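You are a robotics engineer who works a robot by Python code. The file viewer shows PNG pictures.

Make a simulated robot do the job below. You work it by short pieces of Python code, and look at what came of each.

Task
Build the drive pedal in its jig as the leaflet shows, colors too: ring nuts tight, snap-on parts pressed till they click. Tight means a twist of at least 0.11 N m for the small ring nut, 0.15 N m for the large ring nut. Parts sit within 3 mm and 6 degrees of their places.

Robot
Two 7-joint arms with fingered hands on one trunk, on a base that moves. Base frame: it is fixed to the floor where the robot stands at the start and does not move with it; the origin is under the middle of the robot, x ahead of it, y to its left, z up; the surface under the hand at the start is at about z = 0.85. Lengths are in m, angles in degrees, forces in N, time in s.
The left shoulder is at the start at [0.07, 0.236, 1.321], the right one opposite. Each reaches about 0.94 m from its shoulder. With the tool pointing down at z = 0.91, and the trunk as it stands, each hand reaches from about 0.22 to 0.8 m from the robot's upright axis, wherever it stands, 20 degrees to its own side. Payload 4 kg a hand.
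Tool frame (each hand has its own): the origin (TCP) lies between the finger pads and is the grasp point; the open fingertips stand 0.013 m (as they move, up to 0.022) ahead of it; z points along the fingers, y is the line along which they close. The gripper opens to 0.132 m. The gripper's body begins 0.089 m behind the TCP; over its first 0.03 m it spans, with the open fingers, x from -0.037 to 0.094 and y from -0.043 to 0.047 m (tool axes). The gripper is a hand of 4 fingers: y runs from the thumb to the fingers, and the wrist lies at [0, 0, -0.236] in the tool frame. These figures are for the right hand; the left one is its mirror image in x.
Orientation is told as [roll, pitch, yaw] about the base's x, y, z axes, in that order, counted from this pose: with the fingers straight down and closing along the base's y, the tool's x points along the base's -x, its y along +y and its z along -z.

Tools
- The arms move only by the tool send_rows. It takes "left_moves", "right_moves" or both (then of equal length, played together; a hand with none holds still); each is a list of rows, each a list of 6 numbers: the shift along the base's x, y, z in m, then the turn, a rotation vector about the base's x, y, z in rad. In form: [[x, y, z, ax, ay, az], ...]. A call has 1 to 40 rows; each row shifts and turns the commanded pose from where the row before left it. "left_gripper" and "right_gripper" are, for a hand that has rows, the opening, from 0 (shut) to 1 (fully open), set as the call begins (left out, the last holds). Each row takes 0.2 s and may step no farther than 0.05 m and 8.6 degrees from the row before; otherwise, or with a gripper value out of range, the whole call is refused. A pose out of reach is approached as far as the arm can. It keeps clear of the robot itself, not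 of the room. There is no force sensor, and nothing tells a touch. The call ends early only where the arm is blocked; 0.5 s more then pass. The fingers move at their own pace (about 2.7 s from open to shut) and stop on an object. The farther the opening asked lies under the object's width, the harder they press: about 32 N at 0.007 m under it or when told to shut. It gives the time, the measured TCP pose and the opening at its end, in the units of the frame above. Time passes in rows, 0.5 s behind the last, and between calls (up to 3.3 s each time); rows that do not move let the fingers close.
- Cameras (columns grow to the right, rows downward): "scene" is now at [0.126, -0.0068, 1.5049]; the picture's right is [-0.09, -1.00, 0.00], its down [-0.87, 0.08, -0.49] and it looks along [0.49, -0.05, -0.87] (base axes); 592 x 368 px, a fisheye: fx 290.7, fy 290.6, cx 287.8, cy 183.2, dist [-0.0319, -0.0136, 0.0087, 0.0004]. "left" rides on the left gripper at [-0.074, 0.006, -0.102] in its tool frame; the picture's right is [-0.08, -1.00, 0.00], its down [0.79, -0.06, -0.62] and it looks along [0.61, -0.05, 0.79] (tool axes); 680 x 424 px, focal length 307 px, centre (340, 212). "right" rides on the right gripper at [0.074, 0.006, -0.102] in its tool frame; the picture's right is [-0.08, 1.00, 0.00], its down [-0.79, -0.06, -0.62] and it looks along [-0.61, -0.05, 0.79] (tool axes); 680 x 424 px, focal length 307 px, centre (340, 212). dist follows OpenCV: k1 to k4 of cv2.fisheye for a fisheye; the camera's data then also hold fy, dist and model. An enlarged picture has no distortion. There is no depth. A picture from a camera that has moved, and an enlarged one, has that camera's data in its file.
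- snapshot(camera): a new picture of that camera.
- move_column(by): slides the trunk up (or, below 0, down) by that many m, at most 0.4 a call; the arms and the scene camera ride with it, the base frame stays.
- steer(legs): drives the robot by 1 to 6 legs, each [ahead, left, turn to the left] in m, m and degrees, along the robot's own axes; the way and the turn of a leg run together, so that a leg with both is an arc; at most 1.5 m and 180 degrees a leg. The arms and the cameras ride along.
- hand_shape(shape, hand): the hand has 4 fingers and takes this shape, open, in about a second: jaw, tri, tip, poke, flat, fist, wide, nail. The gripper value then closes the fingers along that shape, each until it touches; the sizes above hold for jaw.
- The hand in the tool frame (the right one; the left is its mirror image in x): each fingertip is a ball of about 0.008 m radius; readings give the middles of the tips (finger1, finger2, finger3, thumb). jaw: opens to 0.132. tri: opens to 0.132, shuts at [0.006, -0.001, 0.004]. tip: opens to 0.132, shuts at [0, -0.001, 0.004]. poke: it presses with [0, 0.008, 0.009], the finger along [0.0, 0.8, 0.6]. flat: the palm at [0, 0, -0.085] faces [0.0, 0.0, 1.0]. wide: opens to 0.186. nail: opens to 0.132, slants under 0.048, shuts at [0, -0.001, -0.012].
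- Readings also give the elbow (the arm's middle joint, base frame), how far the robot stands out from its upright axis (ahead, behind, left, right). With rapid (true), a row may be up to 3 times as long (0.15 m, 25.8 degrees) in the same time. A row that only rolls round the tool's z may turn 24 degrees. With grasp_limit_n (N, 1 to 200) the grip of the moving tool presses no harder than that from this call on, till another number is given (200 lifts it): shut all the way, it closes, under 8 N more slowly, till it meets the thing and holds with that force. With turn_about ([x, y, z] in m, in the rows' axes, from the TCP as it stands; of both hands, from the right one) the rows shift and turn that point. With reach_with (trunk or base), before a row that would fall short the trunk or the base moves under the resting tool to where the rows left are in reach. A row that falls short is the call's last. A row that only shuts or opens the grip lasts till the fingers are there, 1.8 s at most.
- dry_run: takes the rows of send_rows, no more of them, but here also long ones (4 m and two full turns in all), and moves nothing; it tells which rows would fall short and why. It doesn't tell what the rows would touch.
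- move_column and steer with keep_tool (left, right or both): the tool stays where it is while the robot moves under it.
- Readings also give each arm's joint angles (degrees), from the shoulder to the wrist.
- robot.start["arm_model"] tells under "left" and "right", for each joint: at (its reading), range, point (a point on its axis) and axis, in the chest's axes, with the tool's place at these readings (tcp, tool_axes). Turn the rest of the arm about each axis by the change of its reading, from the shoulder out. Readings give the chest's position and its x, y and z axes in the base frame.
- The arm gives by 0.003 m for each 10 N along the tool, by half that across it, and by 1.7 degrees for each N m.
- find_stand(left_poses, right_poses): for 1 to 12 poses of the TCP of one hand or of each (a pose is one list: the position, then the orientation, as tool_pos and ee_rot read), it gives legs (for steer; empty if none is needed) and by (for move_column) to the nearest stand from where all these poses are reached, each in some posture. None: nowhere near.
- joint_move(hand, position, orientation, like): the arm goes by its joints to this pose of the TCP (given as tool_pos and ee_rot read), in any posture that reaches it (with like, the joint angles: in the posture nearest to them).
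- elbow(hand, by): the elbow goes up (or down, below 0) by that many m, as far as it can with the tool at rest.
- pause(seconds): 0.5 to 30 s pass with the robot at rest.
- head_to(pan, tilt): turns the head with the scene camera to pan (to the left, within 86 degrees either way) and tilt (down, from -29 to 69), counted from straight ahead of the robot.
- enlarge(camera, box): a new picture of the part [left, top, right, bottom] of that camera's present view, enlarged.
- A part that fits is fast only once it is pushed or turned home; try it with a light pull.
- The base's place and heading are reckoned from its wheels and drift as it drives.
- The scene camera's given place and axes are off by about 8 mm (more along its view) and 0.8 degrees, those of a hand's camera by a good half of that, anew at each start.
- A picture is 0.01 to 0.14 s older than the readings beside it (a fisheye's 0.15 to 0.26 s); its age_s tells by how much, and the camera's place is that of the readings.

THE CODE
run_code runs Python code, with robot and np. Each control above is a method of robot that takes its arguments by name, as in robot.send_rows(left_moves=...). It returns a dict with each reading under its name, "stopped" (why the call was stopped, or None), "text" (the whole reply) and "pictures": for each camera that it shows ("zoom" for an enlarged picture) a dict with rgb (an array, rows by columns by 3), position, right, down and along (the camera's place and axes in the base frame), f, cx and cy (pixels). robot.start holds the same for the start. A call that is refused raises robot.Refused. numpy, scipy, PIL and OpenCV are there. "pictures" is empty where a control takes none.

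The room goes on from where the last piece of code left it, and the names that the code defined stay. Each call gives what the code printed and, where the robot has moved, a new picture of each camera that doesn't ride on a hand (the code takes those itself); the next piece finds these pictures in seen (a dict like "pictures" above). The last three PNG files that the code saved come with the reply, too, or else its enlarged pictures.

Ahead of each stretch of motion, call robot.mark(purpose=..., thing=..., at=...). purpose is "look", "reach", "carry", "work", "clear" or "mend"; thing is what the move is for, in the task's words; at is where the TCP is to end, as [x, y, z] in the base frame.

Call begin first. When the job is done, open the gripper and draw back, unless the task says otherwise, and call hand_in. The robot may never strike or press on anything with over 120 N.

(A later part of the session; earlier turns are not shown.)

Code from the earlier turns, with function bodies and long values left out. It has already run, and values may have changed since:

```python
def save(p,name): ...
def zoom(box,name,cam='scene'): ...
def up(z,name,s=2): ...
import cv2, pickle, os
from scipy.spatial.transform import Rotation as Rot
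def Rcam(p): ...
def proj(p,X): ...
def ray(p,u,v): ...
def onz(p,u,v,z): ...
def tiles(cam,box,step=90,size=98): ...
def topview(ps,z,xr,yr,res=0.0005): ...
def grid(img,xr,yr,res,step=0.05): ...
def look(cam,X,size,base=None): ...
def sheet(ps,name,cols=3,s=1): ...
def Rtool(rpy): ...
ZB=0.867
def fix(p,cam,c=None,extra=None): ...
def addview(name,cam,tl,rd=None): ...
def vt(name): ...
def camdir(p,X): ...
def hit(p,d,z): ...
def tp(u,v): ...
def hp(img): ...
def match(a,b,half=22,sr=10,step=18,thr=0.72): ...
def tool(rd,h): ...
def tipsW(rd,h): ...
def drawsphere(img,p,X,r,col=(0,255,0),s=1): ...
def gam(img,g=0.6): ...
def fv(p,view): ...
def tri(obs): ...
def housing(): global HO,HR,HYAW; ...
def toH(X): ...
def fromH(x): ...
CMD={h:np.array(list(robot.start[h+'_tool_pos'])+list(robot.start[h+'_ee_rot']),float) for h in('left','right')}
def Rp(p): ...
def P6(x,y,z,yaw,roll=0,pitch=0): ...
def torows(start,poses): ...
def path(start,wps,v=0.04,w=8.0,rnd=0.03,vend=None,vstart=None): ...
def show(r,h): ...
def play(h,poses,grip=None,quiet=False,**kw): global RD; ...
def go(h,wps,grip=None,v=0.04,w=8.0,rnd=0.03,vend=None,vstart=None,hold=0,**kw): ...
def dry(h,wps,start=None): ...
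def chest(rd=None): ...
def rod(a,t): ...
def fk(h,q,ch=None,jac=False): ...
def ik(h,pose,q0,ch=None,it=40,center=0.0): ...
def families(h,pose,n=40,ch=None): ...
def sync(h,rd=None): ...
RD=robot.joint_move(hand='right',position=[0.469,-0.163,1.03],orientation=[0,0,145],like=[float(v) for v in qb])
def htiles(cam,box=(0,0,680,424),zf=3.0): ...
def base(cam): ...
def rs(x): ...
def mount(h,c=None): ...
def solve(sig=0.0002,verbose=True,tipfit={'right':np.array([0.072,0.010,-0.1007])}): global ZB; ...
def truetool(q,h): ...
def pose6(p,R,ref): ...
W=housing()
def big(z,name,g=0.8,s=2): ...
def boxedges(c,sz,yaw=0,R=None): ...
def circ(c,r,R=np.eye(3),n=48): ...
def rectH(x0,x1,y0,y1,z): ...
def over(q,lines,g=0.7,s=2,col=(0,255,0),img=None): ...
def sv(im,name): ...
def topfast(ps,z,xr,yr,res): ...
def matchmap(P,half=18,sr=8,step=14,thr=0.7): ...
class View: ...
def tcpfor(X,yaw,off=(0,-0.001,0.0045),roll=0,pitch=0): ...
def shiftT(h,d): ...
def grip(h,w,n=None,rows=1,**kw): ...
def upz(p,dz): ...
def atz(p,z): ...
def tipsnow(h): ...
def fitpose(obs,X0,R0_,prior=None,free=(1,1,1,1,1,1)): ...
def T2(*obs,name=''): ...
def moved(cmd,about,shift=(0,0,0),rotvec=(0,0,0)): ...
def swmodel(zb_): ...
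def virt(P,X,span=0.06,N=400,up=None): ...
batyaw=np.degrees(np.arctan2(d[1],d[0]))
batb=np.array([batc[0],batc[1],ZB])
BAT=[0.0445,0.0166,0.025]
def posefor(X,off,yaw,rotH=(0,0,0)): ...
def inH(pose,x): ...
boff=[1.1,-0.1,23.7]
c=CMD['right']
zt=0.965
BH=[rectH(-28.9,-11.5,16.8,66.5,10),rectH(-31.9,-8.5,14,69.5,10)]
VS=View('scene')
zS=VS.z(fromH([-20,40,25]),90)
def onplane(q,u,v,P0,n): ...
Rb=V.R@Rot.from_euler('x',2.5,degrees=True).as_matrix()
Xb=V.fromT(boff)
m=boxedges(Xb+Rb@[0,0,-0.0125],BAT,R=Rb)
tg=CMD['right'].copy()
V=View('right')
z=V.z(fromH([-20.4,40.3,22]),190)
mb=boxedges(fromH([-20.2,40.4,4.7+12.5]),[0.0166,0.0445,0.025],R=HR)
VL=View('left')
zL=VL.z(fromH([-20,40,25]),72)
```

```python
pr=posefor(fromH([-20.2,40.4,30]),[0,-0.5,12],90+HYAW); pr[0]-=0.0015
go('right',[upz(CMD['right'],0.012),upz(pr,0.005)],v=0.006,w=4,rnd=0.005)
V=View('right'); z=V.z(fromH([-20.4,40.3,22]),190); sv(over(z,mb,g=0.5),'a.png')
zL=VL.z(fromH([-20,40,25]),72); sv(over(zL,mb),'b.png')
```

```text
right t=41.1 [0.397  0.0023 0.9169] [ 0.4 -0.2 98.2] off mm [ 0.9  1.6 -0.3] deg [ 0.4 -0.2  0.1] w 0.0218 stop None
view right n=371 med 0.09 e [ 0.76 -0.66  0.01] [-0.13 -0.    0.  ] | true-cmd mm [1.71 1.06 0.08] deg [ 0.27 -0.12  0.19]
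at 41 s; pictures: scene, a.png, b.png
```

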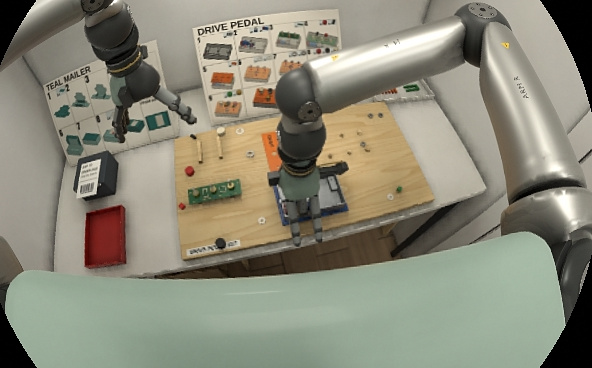

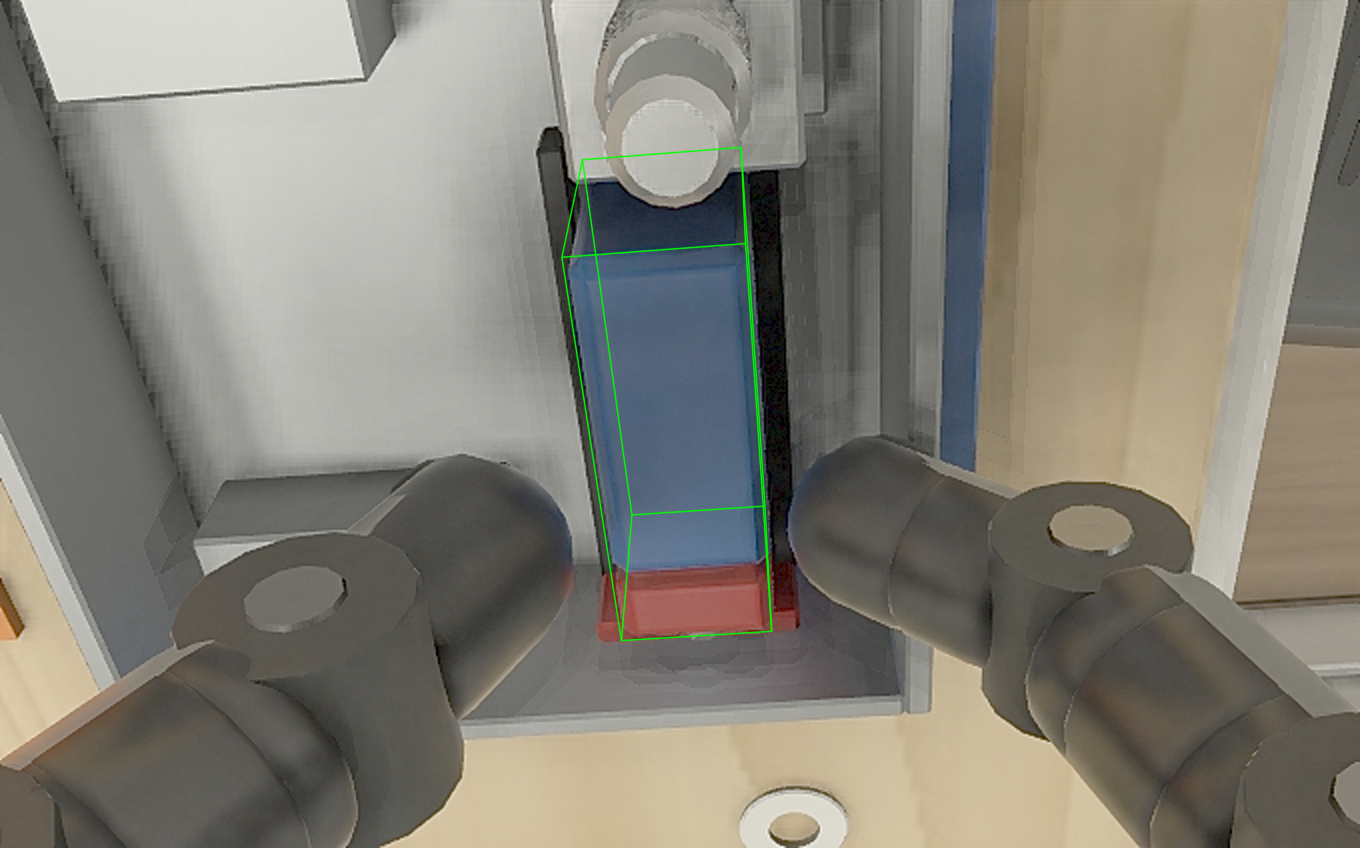

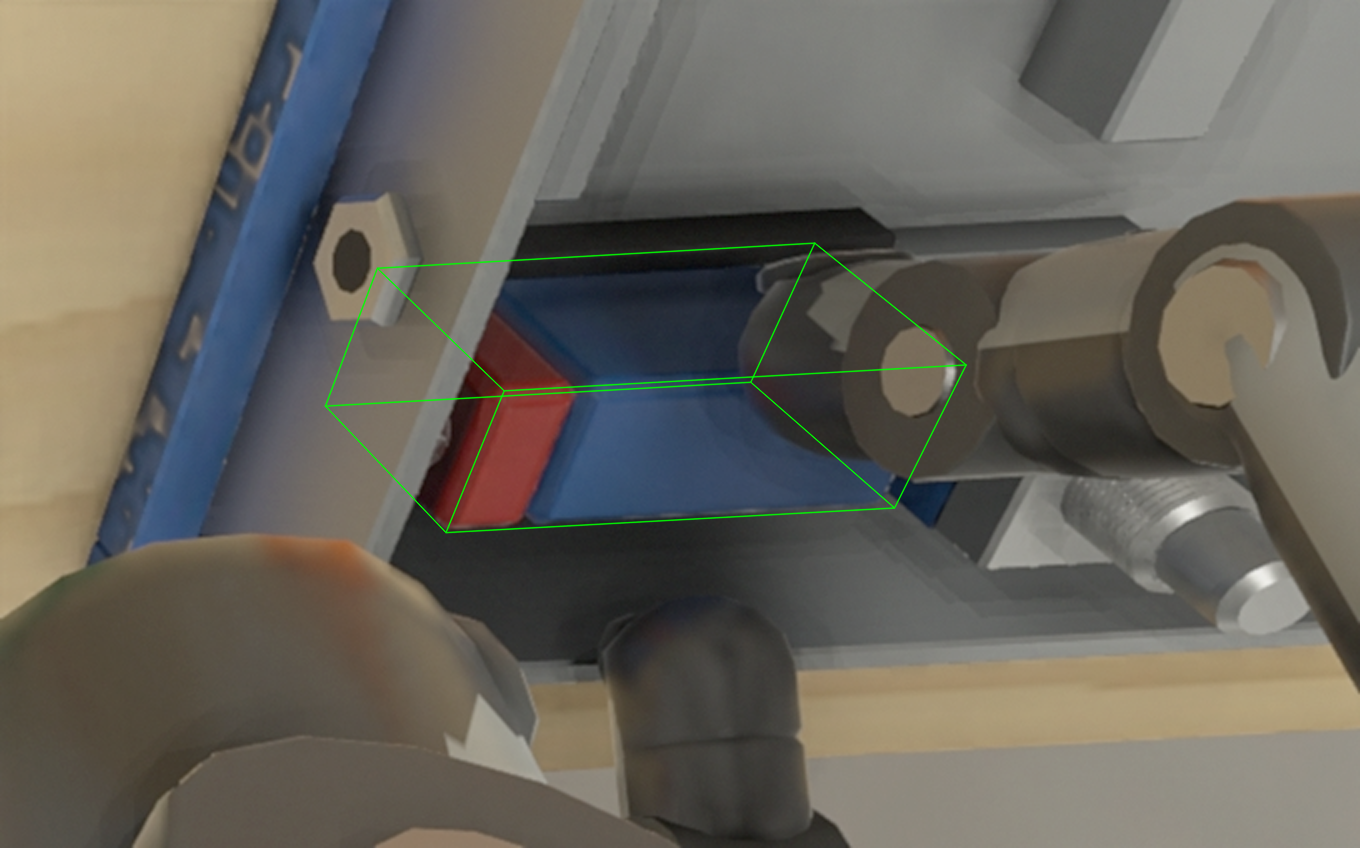

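```python
robot.mark(purpose='work',thing='battery',at=list(map(float,pr[:3])))
pr[1]-=0.001
go('right',[upz(pr,0.001),upz(pr,-0.007)],grip=0.0,v=0.002,vstart=0.001,rnd=0.001,grasp_limit_n=30)
V=View('right'); z=V.z(fromH([-20.4,40.3,22]),190); sv(over(z,mb,g=0.5),'c.png')
Xp=np.array([0.452,0.2,ZB+0.02])
zp=VL.z(Xp,100); big(zp,'a.png',0.9)
VS=View('scene'); zq=VS.z(Xp,90); sv(over(zq,[],g=0.9,s=3)[450:1350,200:1600],'b.png')
```

```text
right t=43.0 [0.3957 0.0004 0.9123] [-0.2  0.  98.3] off mm [-0.4  0.7  7.1] deg [-0.2  0.   0.2] w 0.0011 stop None
view right n=386 med 0.10 e [1.22 0.54 1.17] [ 0.01 -0.05 -0.03] | true-cmd mm [1.38 0.72 6.78] deg [-0.18 -0.03  0.19]
view scene n=1774 med 0.12 e [ 0.04  0.1  -0.03] [-0.02  0.01  0.01]
at 43 s; pictures: scene, c.png, a.png, b.png
```

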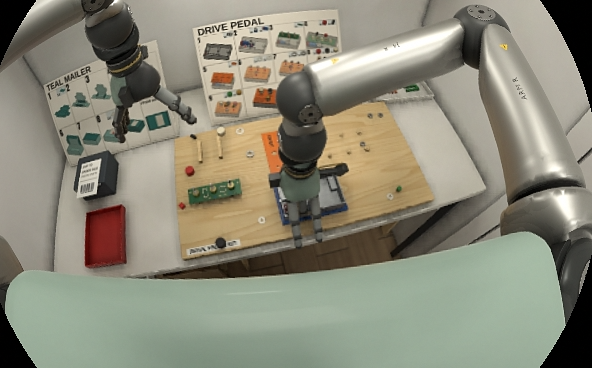

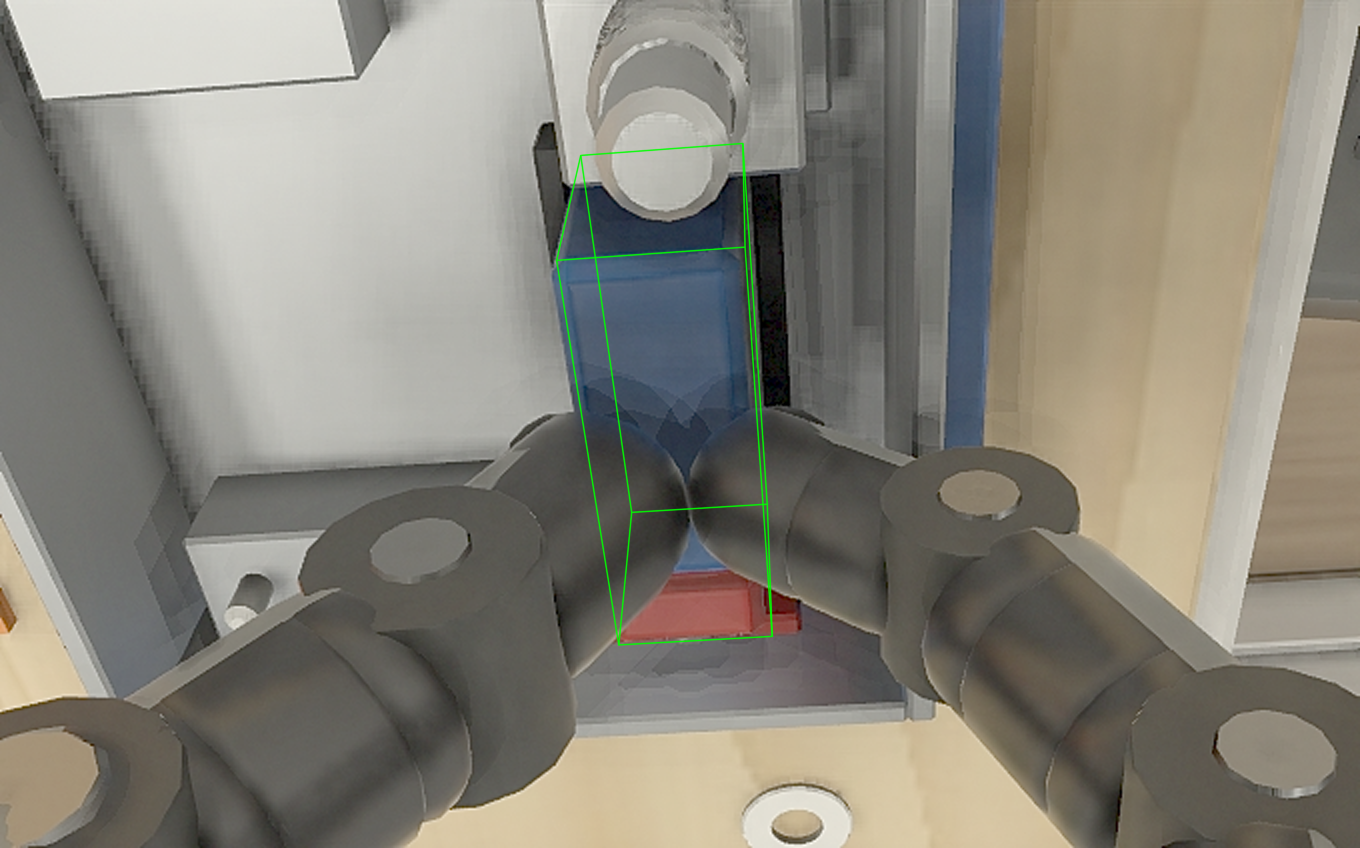

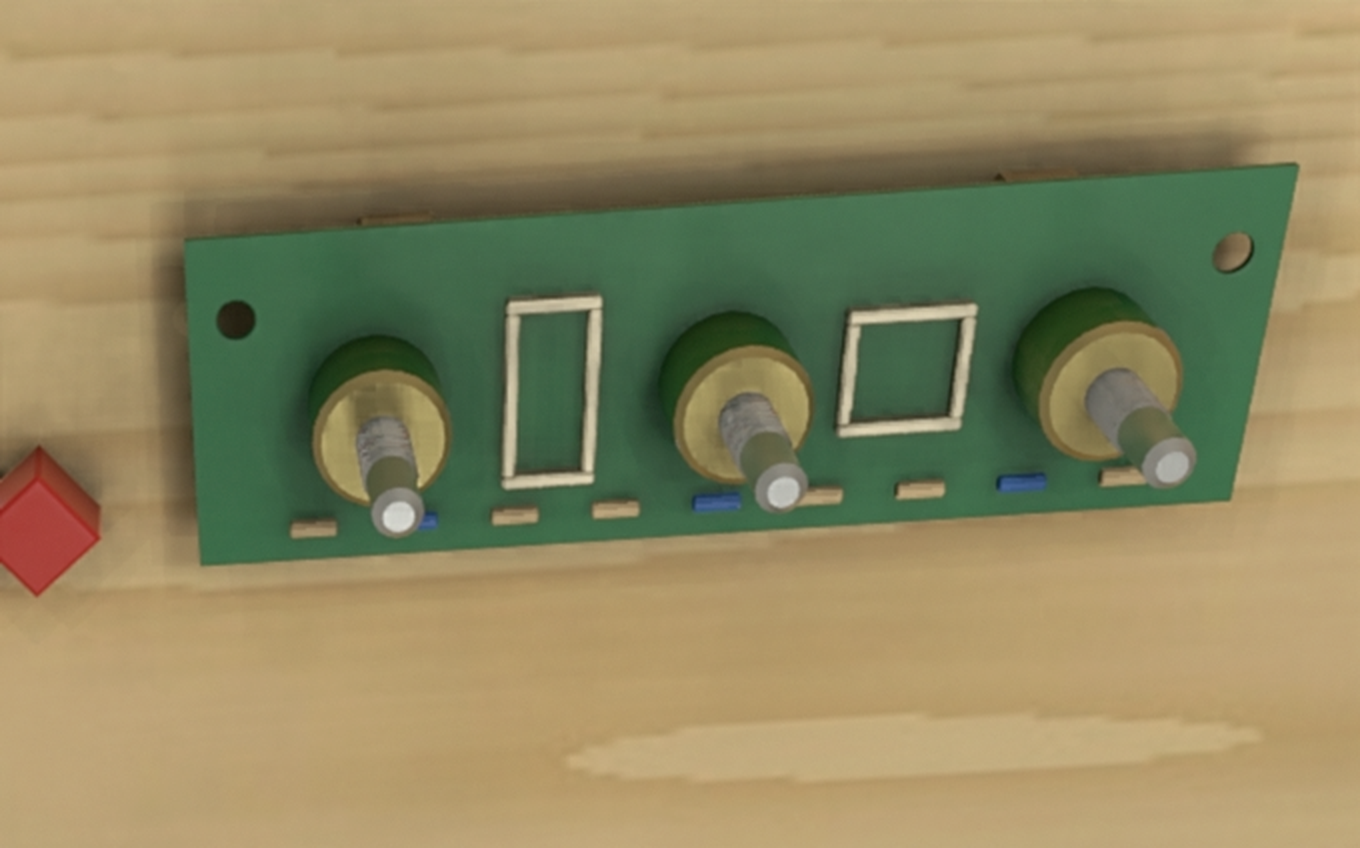

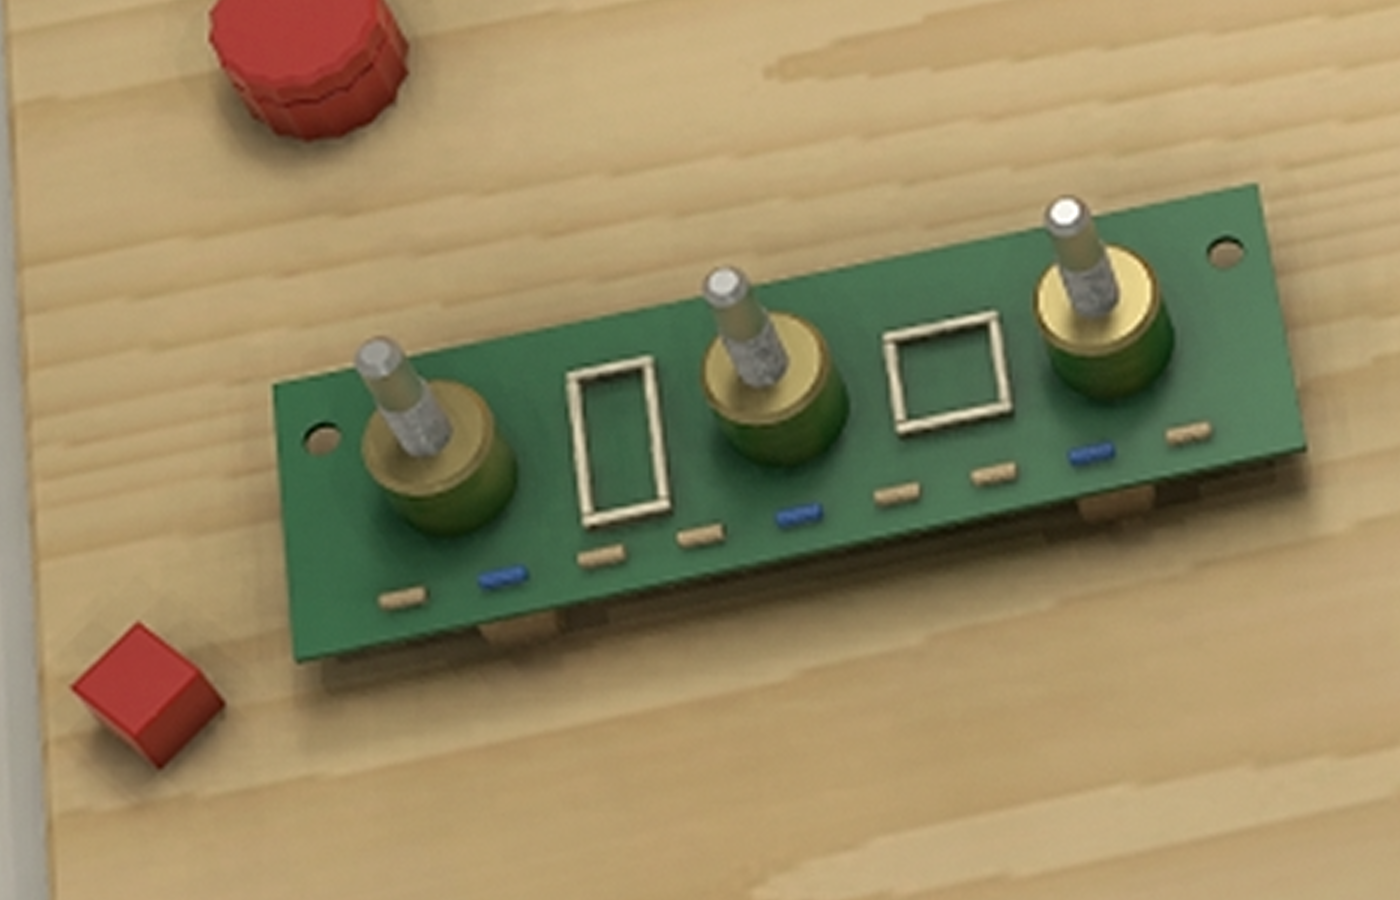

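```python
def s3(u,v): return (zq,(u+200)*2/3,(v+450)*2/3)
PP={'hL':((236,320),(322,439)),'hR':((1233,252),(1225,253)),'sL':((399,517),(377,356)),'sM':((783,491),(723,284)),'sR':((1170,465),(1065,213)),
'FL':((186,241),(273,385)),'FR':((1298,165),(1255,184)),'NR':((1231,500),(1305,447)),'NL':((202,566),(296,657)),'potM':((744,414),(767,368)),
'c1':((507,301),(567,374)),'c2':((601,297),(652,356)),'c3':((594,483),(669,505)),'c4':((503,488),(585,523)),
'k1':((848,312),(882,335)),'k2':((977,305),(997,312)),'k3':((961,428),(1012,405)),'k4':((838,436),(898,429)),
'q1':((39,480),(139,623)),'q2':((100,538),(199,673)),'q3':((37,596),(135,735))}
PW={k:tri([(zp,a[0]/2,a[1]/2),(zq,s3(*b_)[1]/2,s3(*b_)[2]/2)]) for k,(a,b_) in PP.items()}
d=PW['hL'][0]-PW['hR'][0]+PW['sL'][0]-PW['sR'][0]; pyaw=np.degrees(np.arctan2(-d[0],d[1])); Rpc=Rot.from_euler('z',pyaw,degrees=True).as_matrix()
pc=np.mean([PW[k][0] for k in('sL','sM','sR')],0); pc[2]=np.mean([PW[k][0][2] for k in('hL','hR','FL','FR','NR','NL')]); print(pc,pc[2]-ZB,pyaw)
for k,(X,e) in PW.items(): print(k,np.round((X-pc)@Rpc*1000,1),'%.2f'%(e*1000))
print([PW[k][0] for k in('q1','q2','q3')])
for k in('pinL','pinR'): print(k,toH(W[k][0]))
```

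```text
[0.4551 0.1947 0.8853] 0.01517479685923262 8.190312504614795
hL [11.2 60.7 -0. ] 0.72
hR [ 11.  -60.7  -0.1] 0.60
sL [-0.1 43.7 36.8] 0.67
sM [ 0.   0.  36.9] 0.57
sR [  0.1 -43.7  36.9] 0.64
FL [21.  66.4 -0.2] 0.64
FR [ 20.8 -66.4  -0. ] 0.56
NR [-20.7 -66.5  -0. ] 0.54
NL [-20.4  66.4   0.3] 0.85
potM [ 0.2 -0.1 13.3] 0.78
c1 [12.  27.6  2.3] 0.71
c2 [11.8 16.2  2.6] 0.70
c3 [-11.4  16.2   3.4] 0.68
c4 [-11.3  27.5   3. ] 0.92
k1 [  7.9 -14.1   2.5] 0.68
k2 [  7.7 -29.6   2.6] 0.61
k3 [ -7.3 -29.6   3.4] 0.77
k4 [ -7.3 -14.4   3.3] 0.83
q1 [-8.7 86.9 -3.2] 0.82
q2 [-17.4  79.8  -3.9] 0.67
q3 [-24.7  88.5  -3.5] 0.93
[array([0.4342, 0.2794, 0.8821]), array([0.4265, 0.2711, 0.8814]), array([0.4181, 0.2788, 0.8819])]
pinL [30.3612 60.5026 24.1622]
pinR [ 30.3517 -60.5221  24.1573]
at 43 s; pictures: none, as the robot has not moved
```

```python
def _f(s,p):
    if getattr(s,'abs',None) is None: return fix(p,s.cam,extra=s.e)
    q=dict(p); q.update(s.abs); return q
View.f=_f
_init=View.__init__
def _init2(s,cam,quiet=False):
    s.abs=None; _init(s,cam,quiet); q=s.f(s.t[0]); s.abs={k:q[k] for k in('position','right','down','along')}; s.P=[s.f(p) for p in s.t]
View.__init__=_init2
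def play2(PL,PR,gl=None,gr=None,**kw):
    global RD
    n=max(len(PL),len(PR)); PL=PL+[PL[-1]]*(n-len(PL)); PR=PR+[PR[-1]]*(n-len(PR))
    for i in range(0,n,40):
        a=dict(left_moves=torows(CMD['left'],PL[i:i+40]),right_moves=torows(CMD['right'],PR[i:i+40]))
        if i==0 and gl is not None: a['left_gripper']=float(np.clip(gl/0.132,0,1))
        if i==0 and gr is not None: a['right_gripper']=float(np.clip(gr/0.132,0,1))
        RD=robot.send_rows(**a,**kw); CMD['left']=np.array(PL[i:i+40][-1]); CMD['right']=np.array(PR[i:i+40][-1])
        if RD['stopped']: print('STOPPED',RD['text']); break
    show(RD,'left');show(RD,'right'); return RD
VL=View('left'); zp=VL.f(zp)
PW={k:tri([(zp,a[0]/2,a[1]/2),(zq,s3(*b_)[1]/2,s3(*b_)[2]/2)]) for k,(a,b_) in PP.items()}
d=PW['hL'][0]-PW['hR'][0]+PW['sL'][0]-PW['sR'][0]; pyaw=np.degrees(np.arctan2(-d[0],d[1])); Rpc=Rot.from_euler('z',pyaw,degrees=True).as_matrix()
pc=np.mean([PW[k][0] for k in('sL','sM','sR')],0); pc[2]=np.mean([PW[k][0][2] for k in('hL','hR','FL','FR','NR','NL')]); print(pc,pc[2]-ZB,pyaw,np.mean([e for X,e in PW.values()]))
for k in('hL','hR','sM','potM'): print(k,np.round((PW[k][0]-pc)@Rpc*1000,1))
g=tcpfor(pc+[0,0,0.023],pyaw-45,(0,-0.001,0.004))-np.array([0.0004,0.0013,-0.0014,0,0,0])
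park=P6(0.48,-0.23,1.01,98)
pl=path(CMD['left'],[atz(g,0.97),g],v=0.035,rnd=0.04,vend=0.006); prr=path(CMD['right'],[upz(CMD['right'],0.075),park],v=0.035)
print(robot.dry_run(left_moves=torows(CMD['left'],pl+[pl[-1]]*max(0,len(prr)-len(pl))),right_moves=torows(CMD['right'],prr+[prr[-1]]*max(0,len(pl)-len(prr))))['text'])
r=dry('left',[g,upz(g,0.06),P6(*fromH([19.3,0,110]),HYAW-45),P6(*fromH([19.3,0,45]),HYAW-45)])
```

```text
view left n=415 med 0.13 e [-0.57  0.74 -0.19] [-0.06  0.08  0.03] | true-cmd mm [-0.65  0.95 -0.99] deg [-0.03 -0.04 -0.05]
[0.4554 0.1941 0.8855] 0.015299899734194211 8.269222001794057 7.823761093715741e-05
hL [11.2 60.6 -0. ]
hR [ 11.  -60.7  -0. ]
sM [ 0.   0.  36.9]
potM [ 0.2 -0.2 13.3]
every row is in reach
left fingertips at the last pose, as now bent (base frame): [[0.517, 0.239, 0.909], [0.499, 0.253, 0.909], [0.48, 0.267, 0.909], [0.409, 0.133, 0.91]]
right fingertips at the last pose, as now bent (base frame): [[0.39, -0.265, 1.015], [0.471, -0.231, 1.005], [0.381, -0.22, 1.018], [0.489, -0.228, 1.007]]
left hand would fall short: row 3, 4 (row 3: the arm would meet the other arm; short by 0.119 m and 0.0 degrees; the last pose is in reach with the trunk moved by -0.45 m; with reach_with the robot looks for a place from which the rows are in reach)
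left fingertips at the last pose, as now bent (base frame): [[0.504, 0.012, 0.91], [0.486, 0.026, 0.91], [0.467, 0.039, 0.91], [0.396, -0.094, 0.911]]
at 43 s; pictures: scene, 327_zoom.png, 328_zoom.png, 329_zoom.png
```

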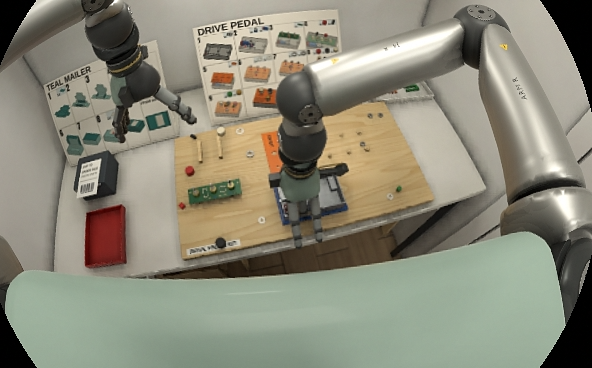

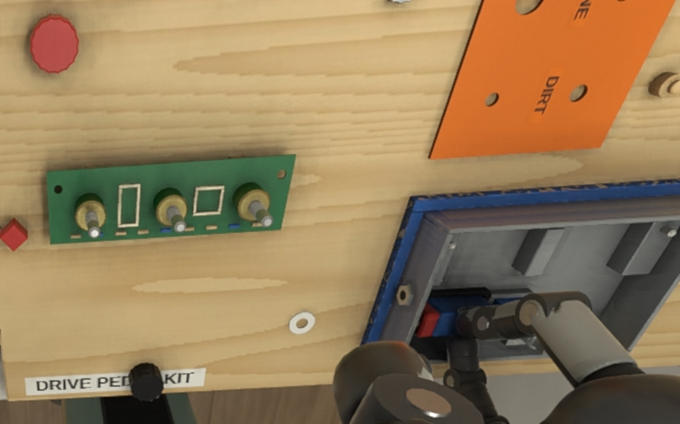

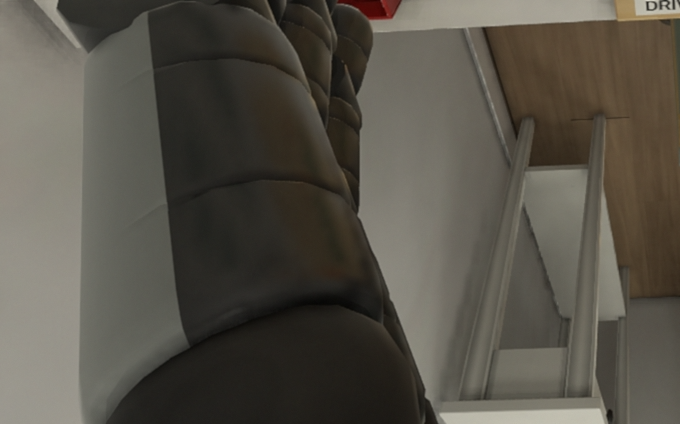

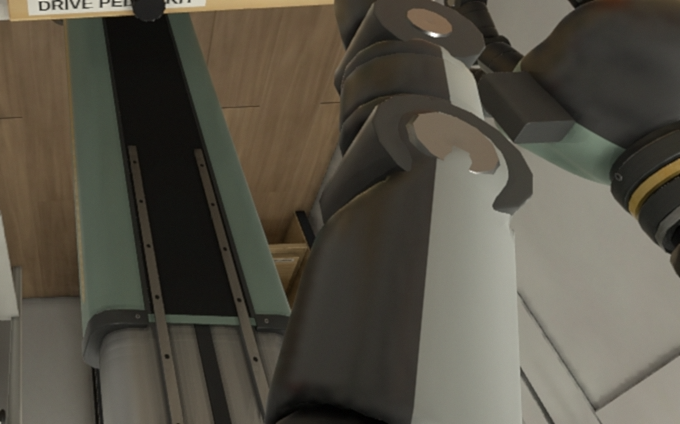

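```python
robot.mark(purpose='clear',thing='battery',at=list(map(float,park[:3])))
go('right',[upz(CMD['right'],0.06)],v=0.03,vend=0.025,quiet=True)
robot.mark(purpose='reach',thing='circuit board',at=list(map(float,g[:3])))
RD=robot.hand_shape(shape='tip',hand='left')
g=tcpfor(pc+[0,0,0.023],pyaw-45,(0,-0.001,0.004))-np.array([-0.0003,0.001,-0.001,0,0,0])
pl=path(CMD['left'],[atz(g,0.99),g],v=0.03,rnd=0.04,vend=0.006); prr=path(CMD['right'],[park],v=0.035)
play2(pl,prr,gl=0.024,gr=0.11); print(RD['left_fingertips'])
VL=View('left'); z=VL.z(pc+[0,0,0.018],190)
def pcbmodel(c,R):
    f=lambda p: c+R@np.array(p)/1000
    m=[np.array([f(p) for p in[(20.9,66.4,0),(20.9,-66.4,0),(-20.6,-66.4,0),(-20.6,66.4,0),(20.9,66.4,0)]])]
    m+=[circ(f((11.1,y,0)),0.0024,R) for y in(60.6,-60.6)]+[circ(f((0,y,13.3)),0.0076,R) for y in(43.7,0,-43.7)]+[circ(f((0,y,36.9)),0.0019,R) for y in(43.7,0,-43.7)]
    return m
im=over(z,pcbmodel(pc,Rpc))
for t in RD['left_fingertips']: drawsphere(im,z,VL.fromT(np.array(t)*1000),0.008,s=2,col=(255,0,0))
sv(im,'a.png'); print(VL.toT(pc+[0,0,0.023]))
```

```text
left t=48.6 [0.454 0.195 0.912] [  0.2  -0.2 -36.7] off mm [-2.3  1.1 -1.5] deg [ 0.2 -0.2  0. ] w 0.0235 stop None
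right t=48.6 [ 0.4792 -0.2292  1.0111] [ 0.  -0.1 98. ] off mm [-0.8  0.8  1.1] deg [ 0.  -0.1  0. ] w 0.1092 stop None
[[-0.0228, 0.0995, -0.0097], [-0.0001, 0.0204, 0.0046], [0.0229, 0.0996, -0.0096], [0.0004, -0.022, 0.0039]]
view left n=268 med 0.07 e [1.43 1.9  0.93] [ 0.04 -0.03 -0.02] | true-cmd mm [1.54 1.79 0.39] deg [ 0.16 -0.13 -0.12]
[ 1.0091 -2.7506  5.3811]
at 49 s; pictures: scene, a.png
```

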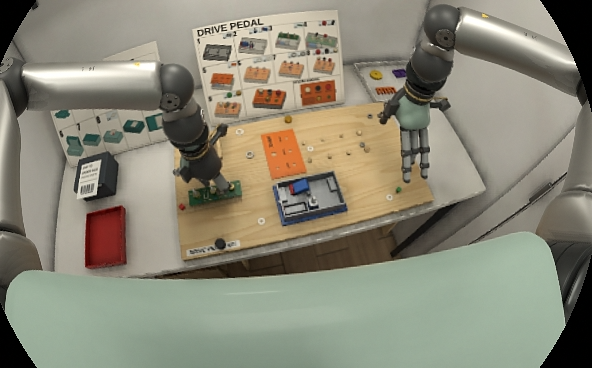

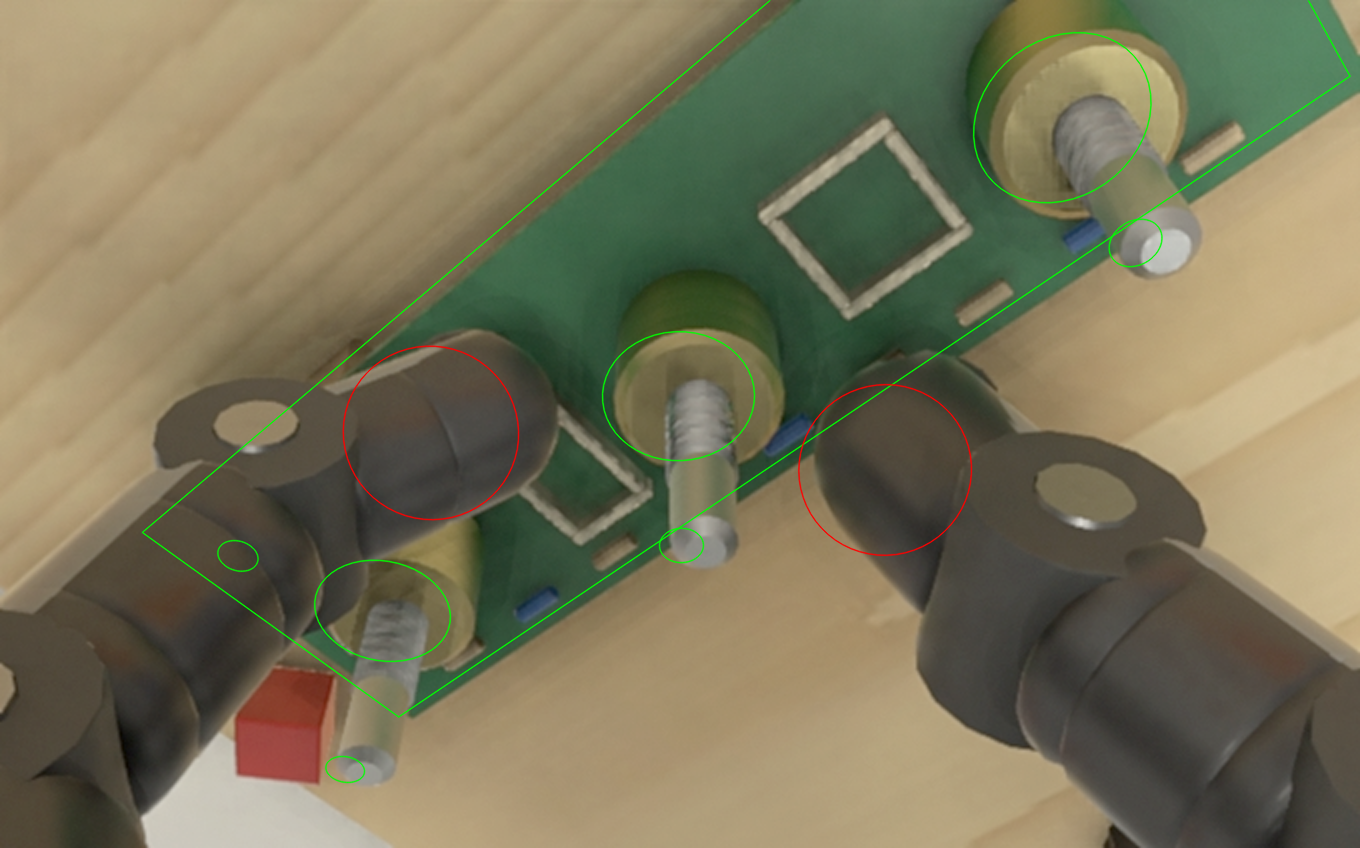

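```python
VS=View('scene'); zS=VS.z(fromH([0,15,20]),90); sv(over(zS,mb+swmodel(4.7),g=0.8),'a.png')
V=View('right'); zR=V.z(fromH([0,25,25]),90); sv(over(zR,mb,g=0.6),'b.png')
zq2=VS.z(pc,90); sv(over(zq2,pcbmodel(pc,Rpc),g=0.9,s=3)[450:1350,200:1600],'c.png')
```

```text
view scene n=1423 med 0.14 e [-0.23 -0.26 -0.16] [ 0.   -0.01  0.02]
view right n=1099 med 0.10 e [-1.13  0.8   0.21] [-0.08  0.08  0.02] | true-cmd mm [ 0.9   1.32 -0.  ] deg [ 0.01 -0.22 -0.12]
at 49 s; pictures: a.png, b.png, c.png
```

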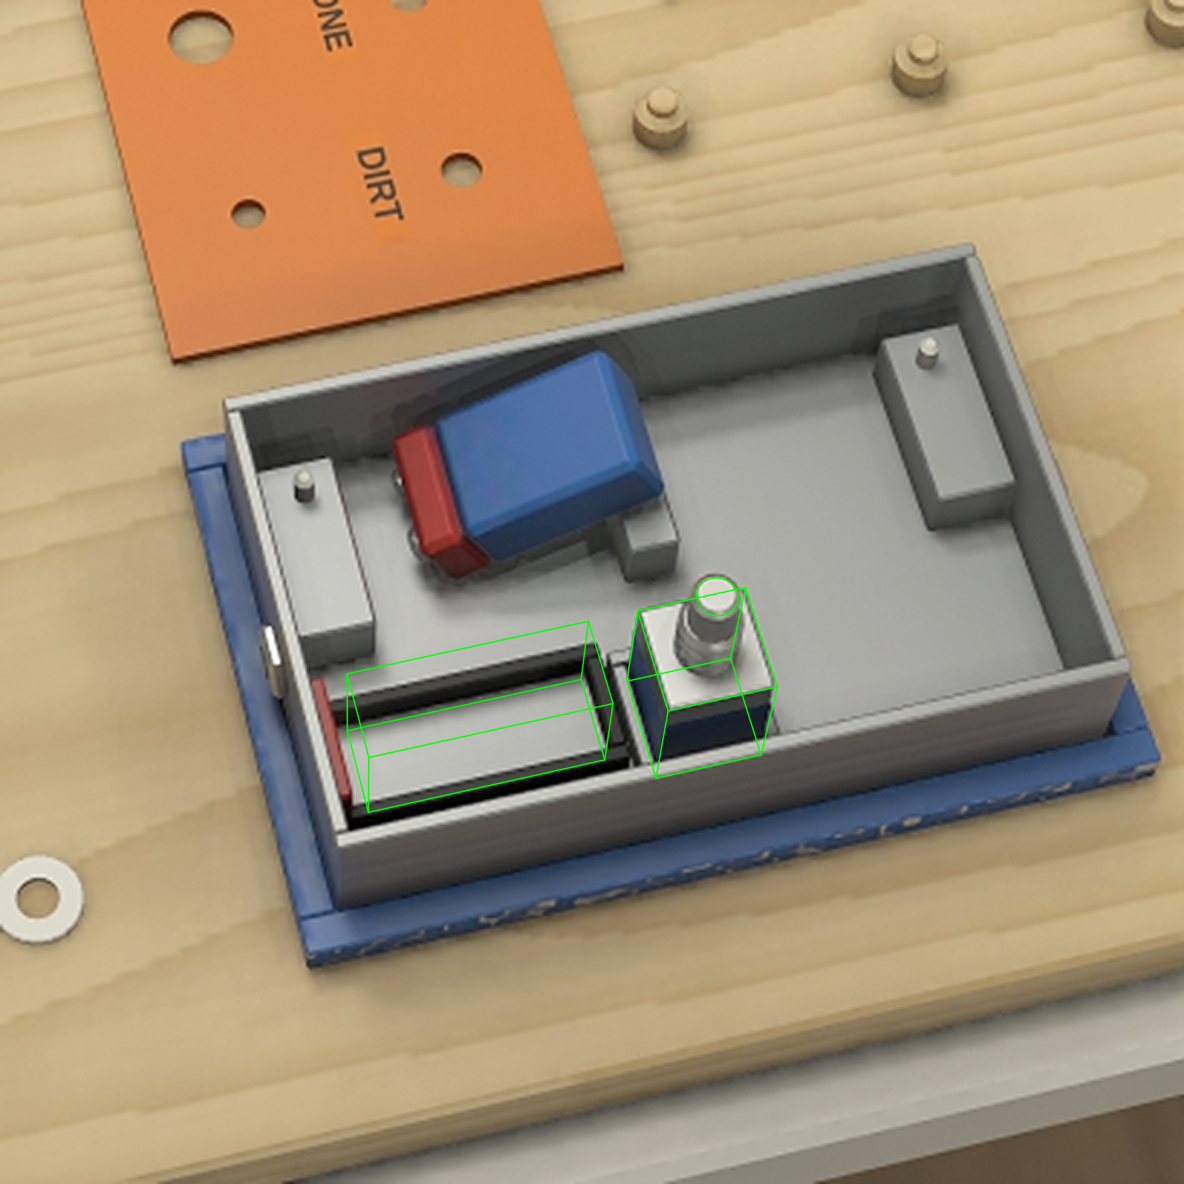

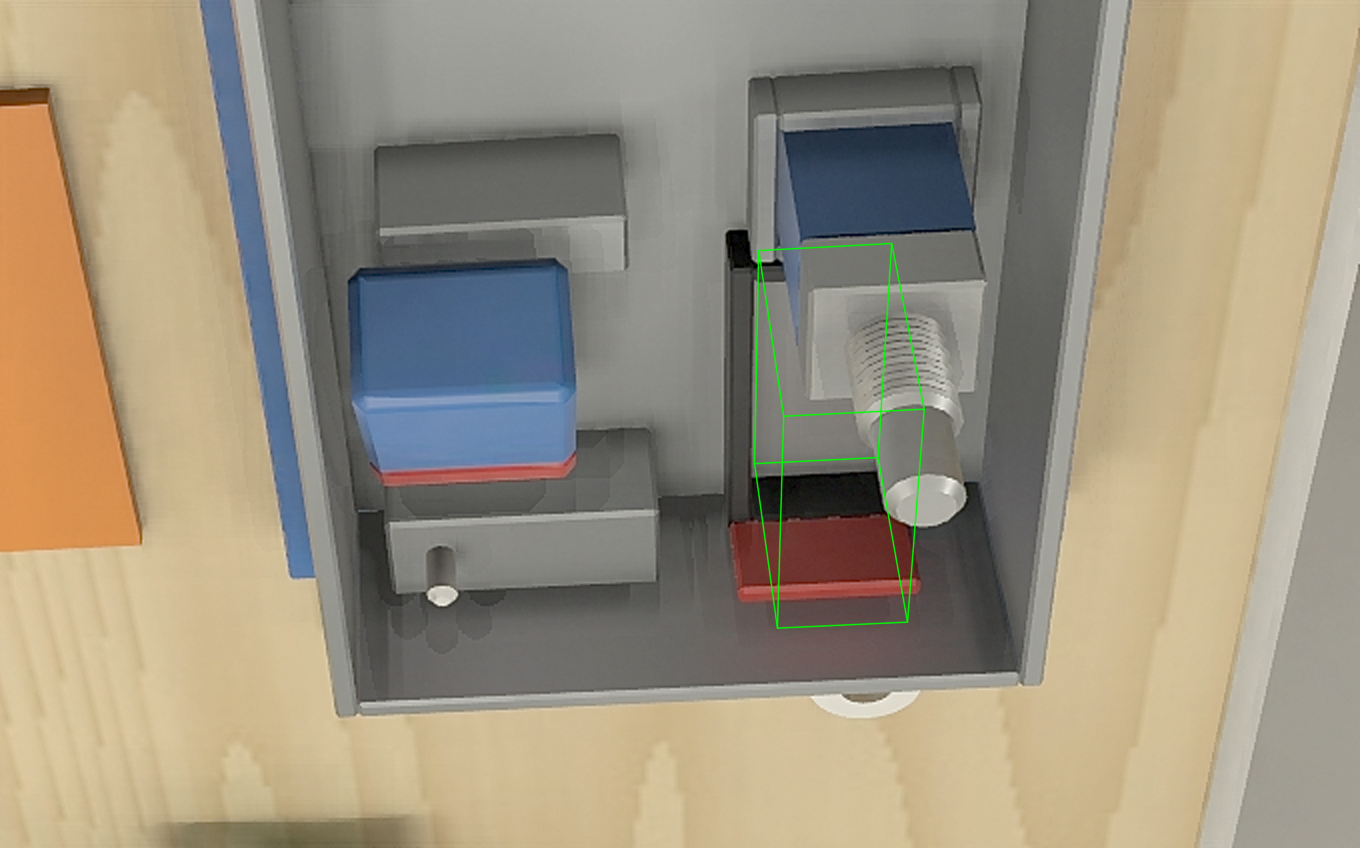

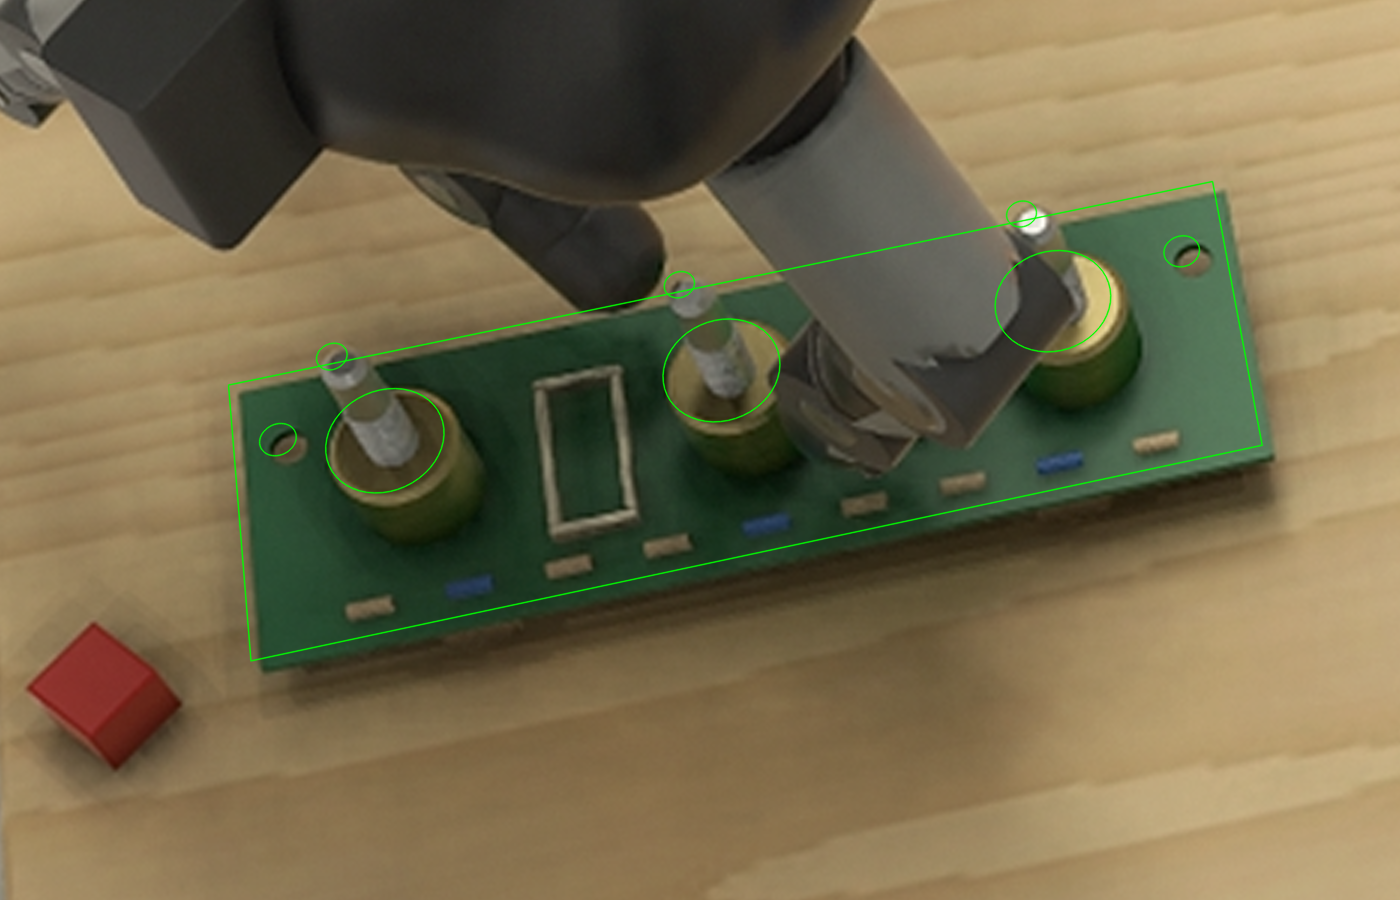

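```python
print(RD['pictures'].keys())
zS=VS.z(fromH([24,22,20]),90); sv(over(zS,[],g=0.8,s=4)[850:1500,800:1600],'a.png')
zR=V.z(fromH([24,22,22]),72); sv(over(zR,[],g=0.6),'b.png')
```

```text
dict_keys([])
at 49 s; pictures: a.png, b.png
```

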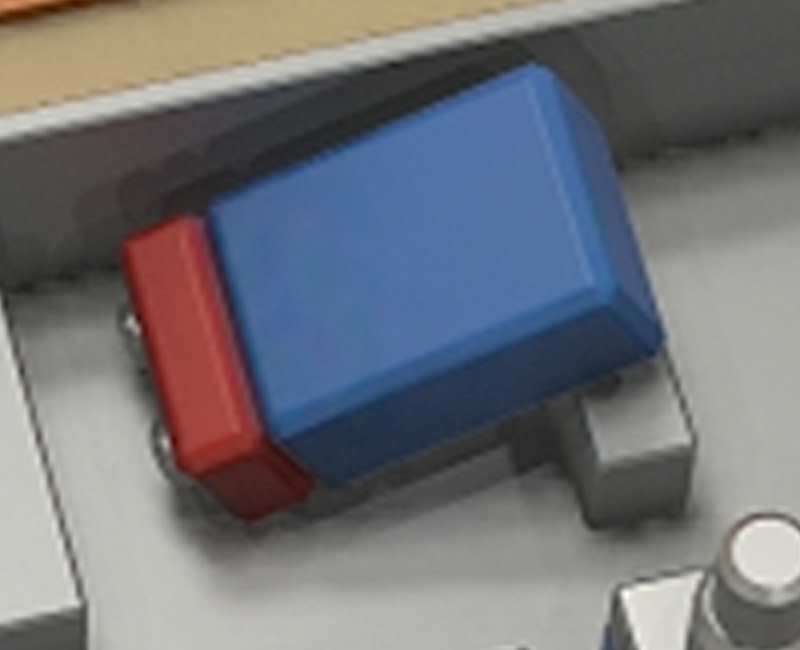

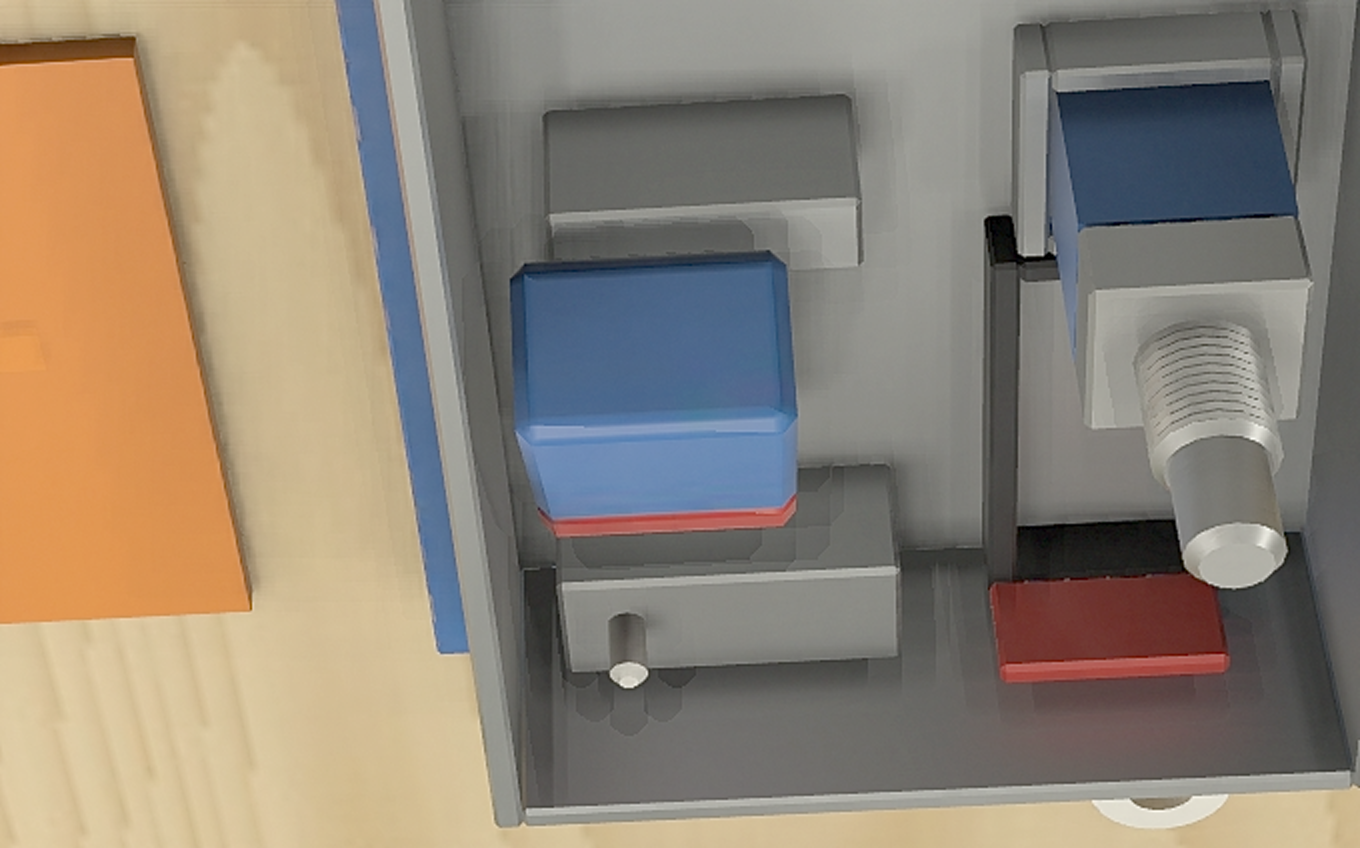

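```python
def s4(u,v): return (zS,(u+800)/2,(v+850)/2)
A1=T2(s4(527,72),(zR,536,434),name='top blue far');A2=T2(s4(597,284),(zR,780,424),name='top blue near')
A3=T2(s4(130,248),(zR,556,535),name='top red far');A4=T2(s4(190,455),(zR,785,526),name='top red near')
A5=T2(s4(664,340),(zR,772,262),name='bot blue near')
print(sorted(os.listdir('.'),key=os.path.getmtime)[-40:])
```

```text
top blue far H [37.02  3.72 35.92] W [ 0.4599 -0.0275  0.9061] err 0.42
top blue near H [14.46  3.45 36.2 ] W [ 0.4375 -0.0309  0.9064] err 0.12
top red far H [36.85 41.47 19.83] W [0.4544 0.0098 0.89  ] err 0.34
top red near H [13.95 41.26 20.46] W [0.4317 0.0064 0.8906] err 0.02
bot blue near H [14.01 -3.61 23.24] W [ 0.4381 -0.038   0.8934] err 0.03
['now.json', 'printed.txt', 'z1.png', 'z2.png', 'l.png', 'r.png', 'z3.png', 'topL.png', 'topR.png', 'top.png', 'c.png', 'a.png', 'pics', 'b.png', '.new', '.shown', '.mark', '.link']
at 49 s; pictures: none, as the robot has not moved
```

```python
a=virt(VS.P,fromH([25,41,12]),0.04,300); a=virt([VS.z(fromH([25,41,12]),90)],fromH([25,41,12]),0.04,300)
b_=virt('R0',batb+Rot.from_euler('z',batyaw,degrees=True).as_matrix()@[0.022,0,0.019],0.04,300)
c=virt('S0',batb+Rot.from_euler('z',batyaw,degrees=True).as_matrix()@[0.022,0,0.019],0.04,300)
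sheet([over(a,[],g=0.7),over(b_,[]),over(c,[])],'a.png',3,0.85)
zz=robot.enlarge(camera='scene',box=[205,0,295,90])['pictures']['zoom']; im=cv2.resize(zz['rgb'],None,fx=3,fy=3,interpolation=cv2.INTER_CUBIC); sv(im[450:1250,300:1500],'b.png')
```

```text
at 49 s; pictures: a.png, b.png
```

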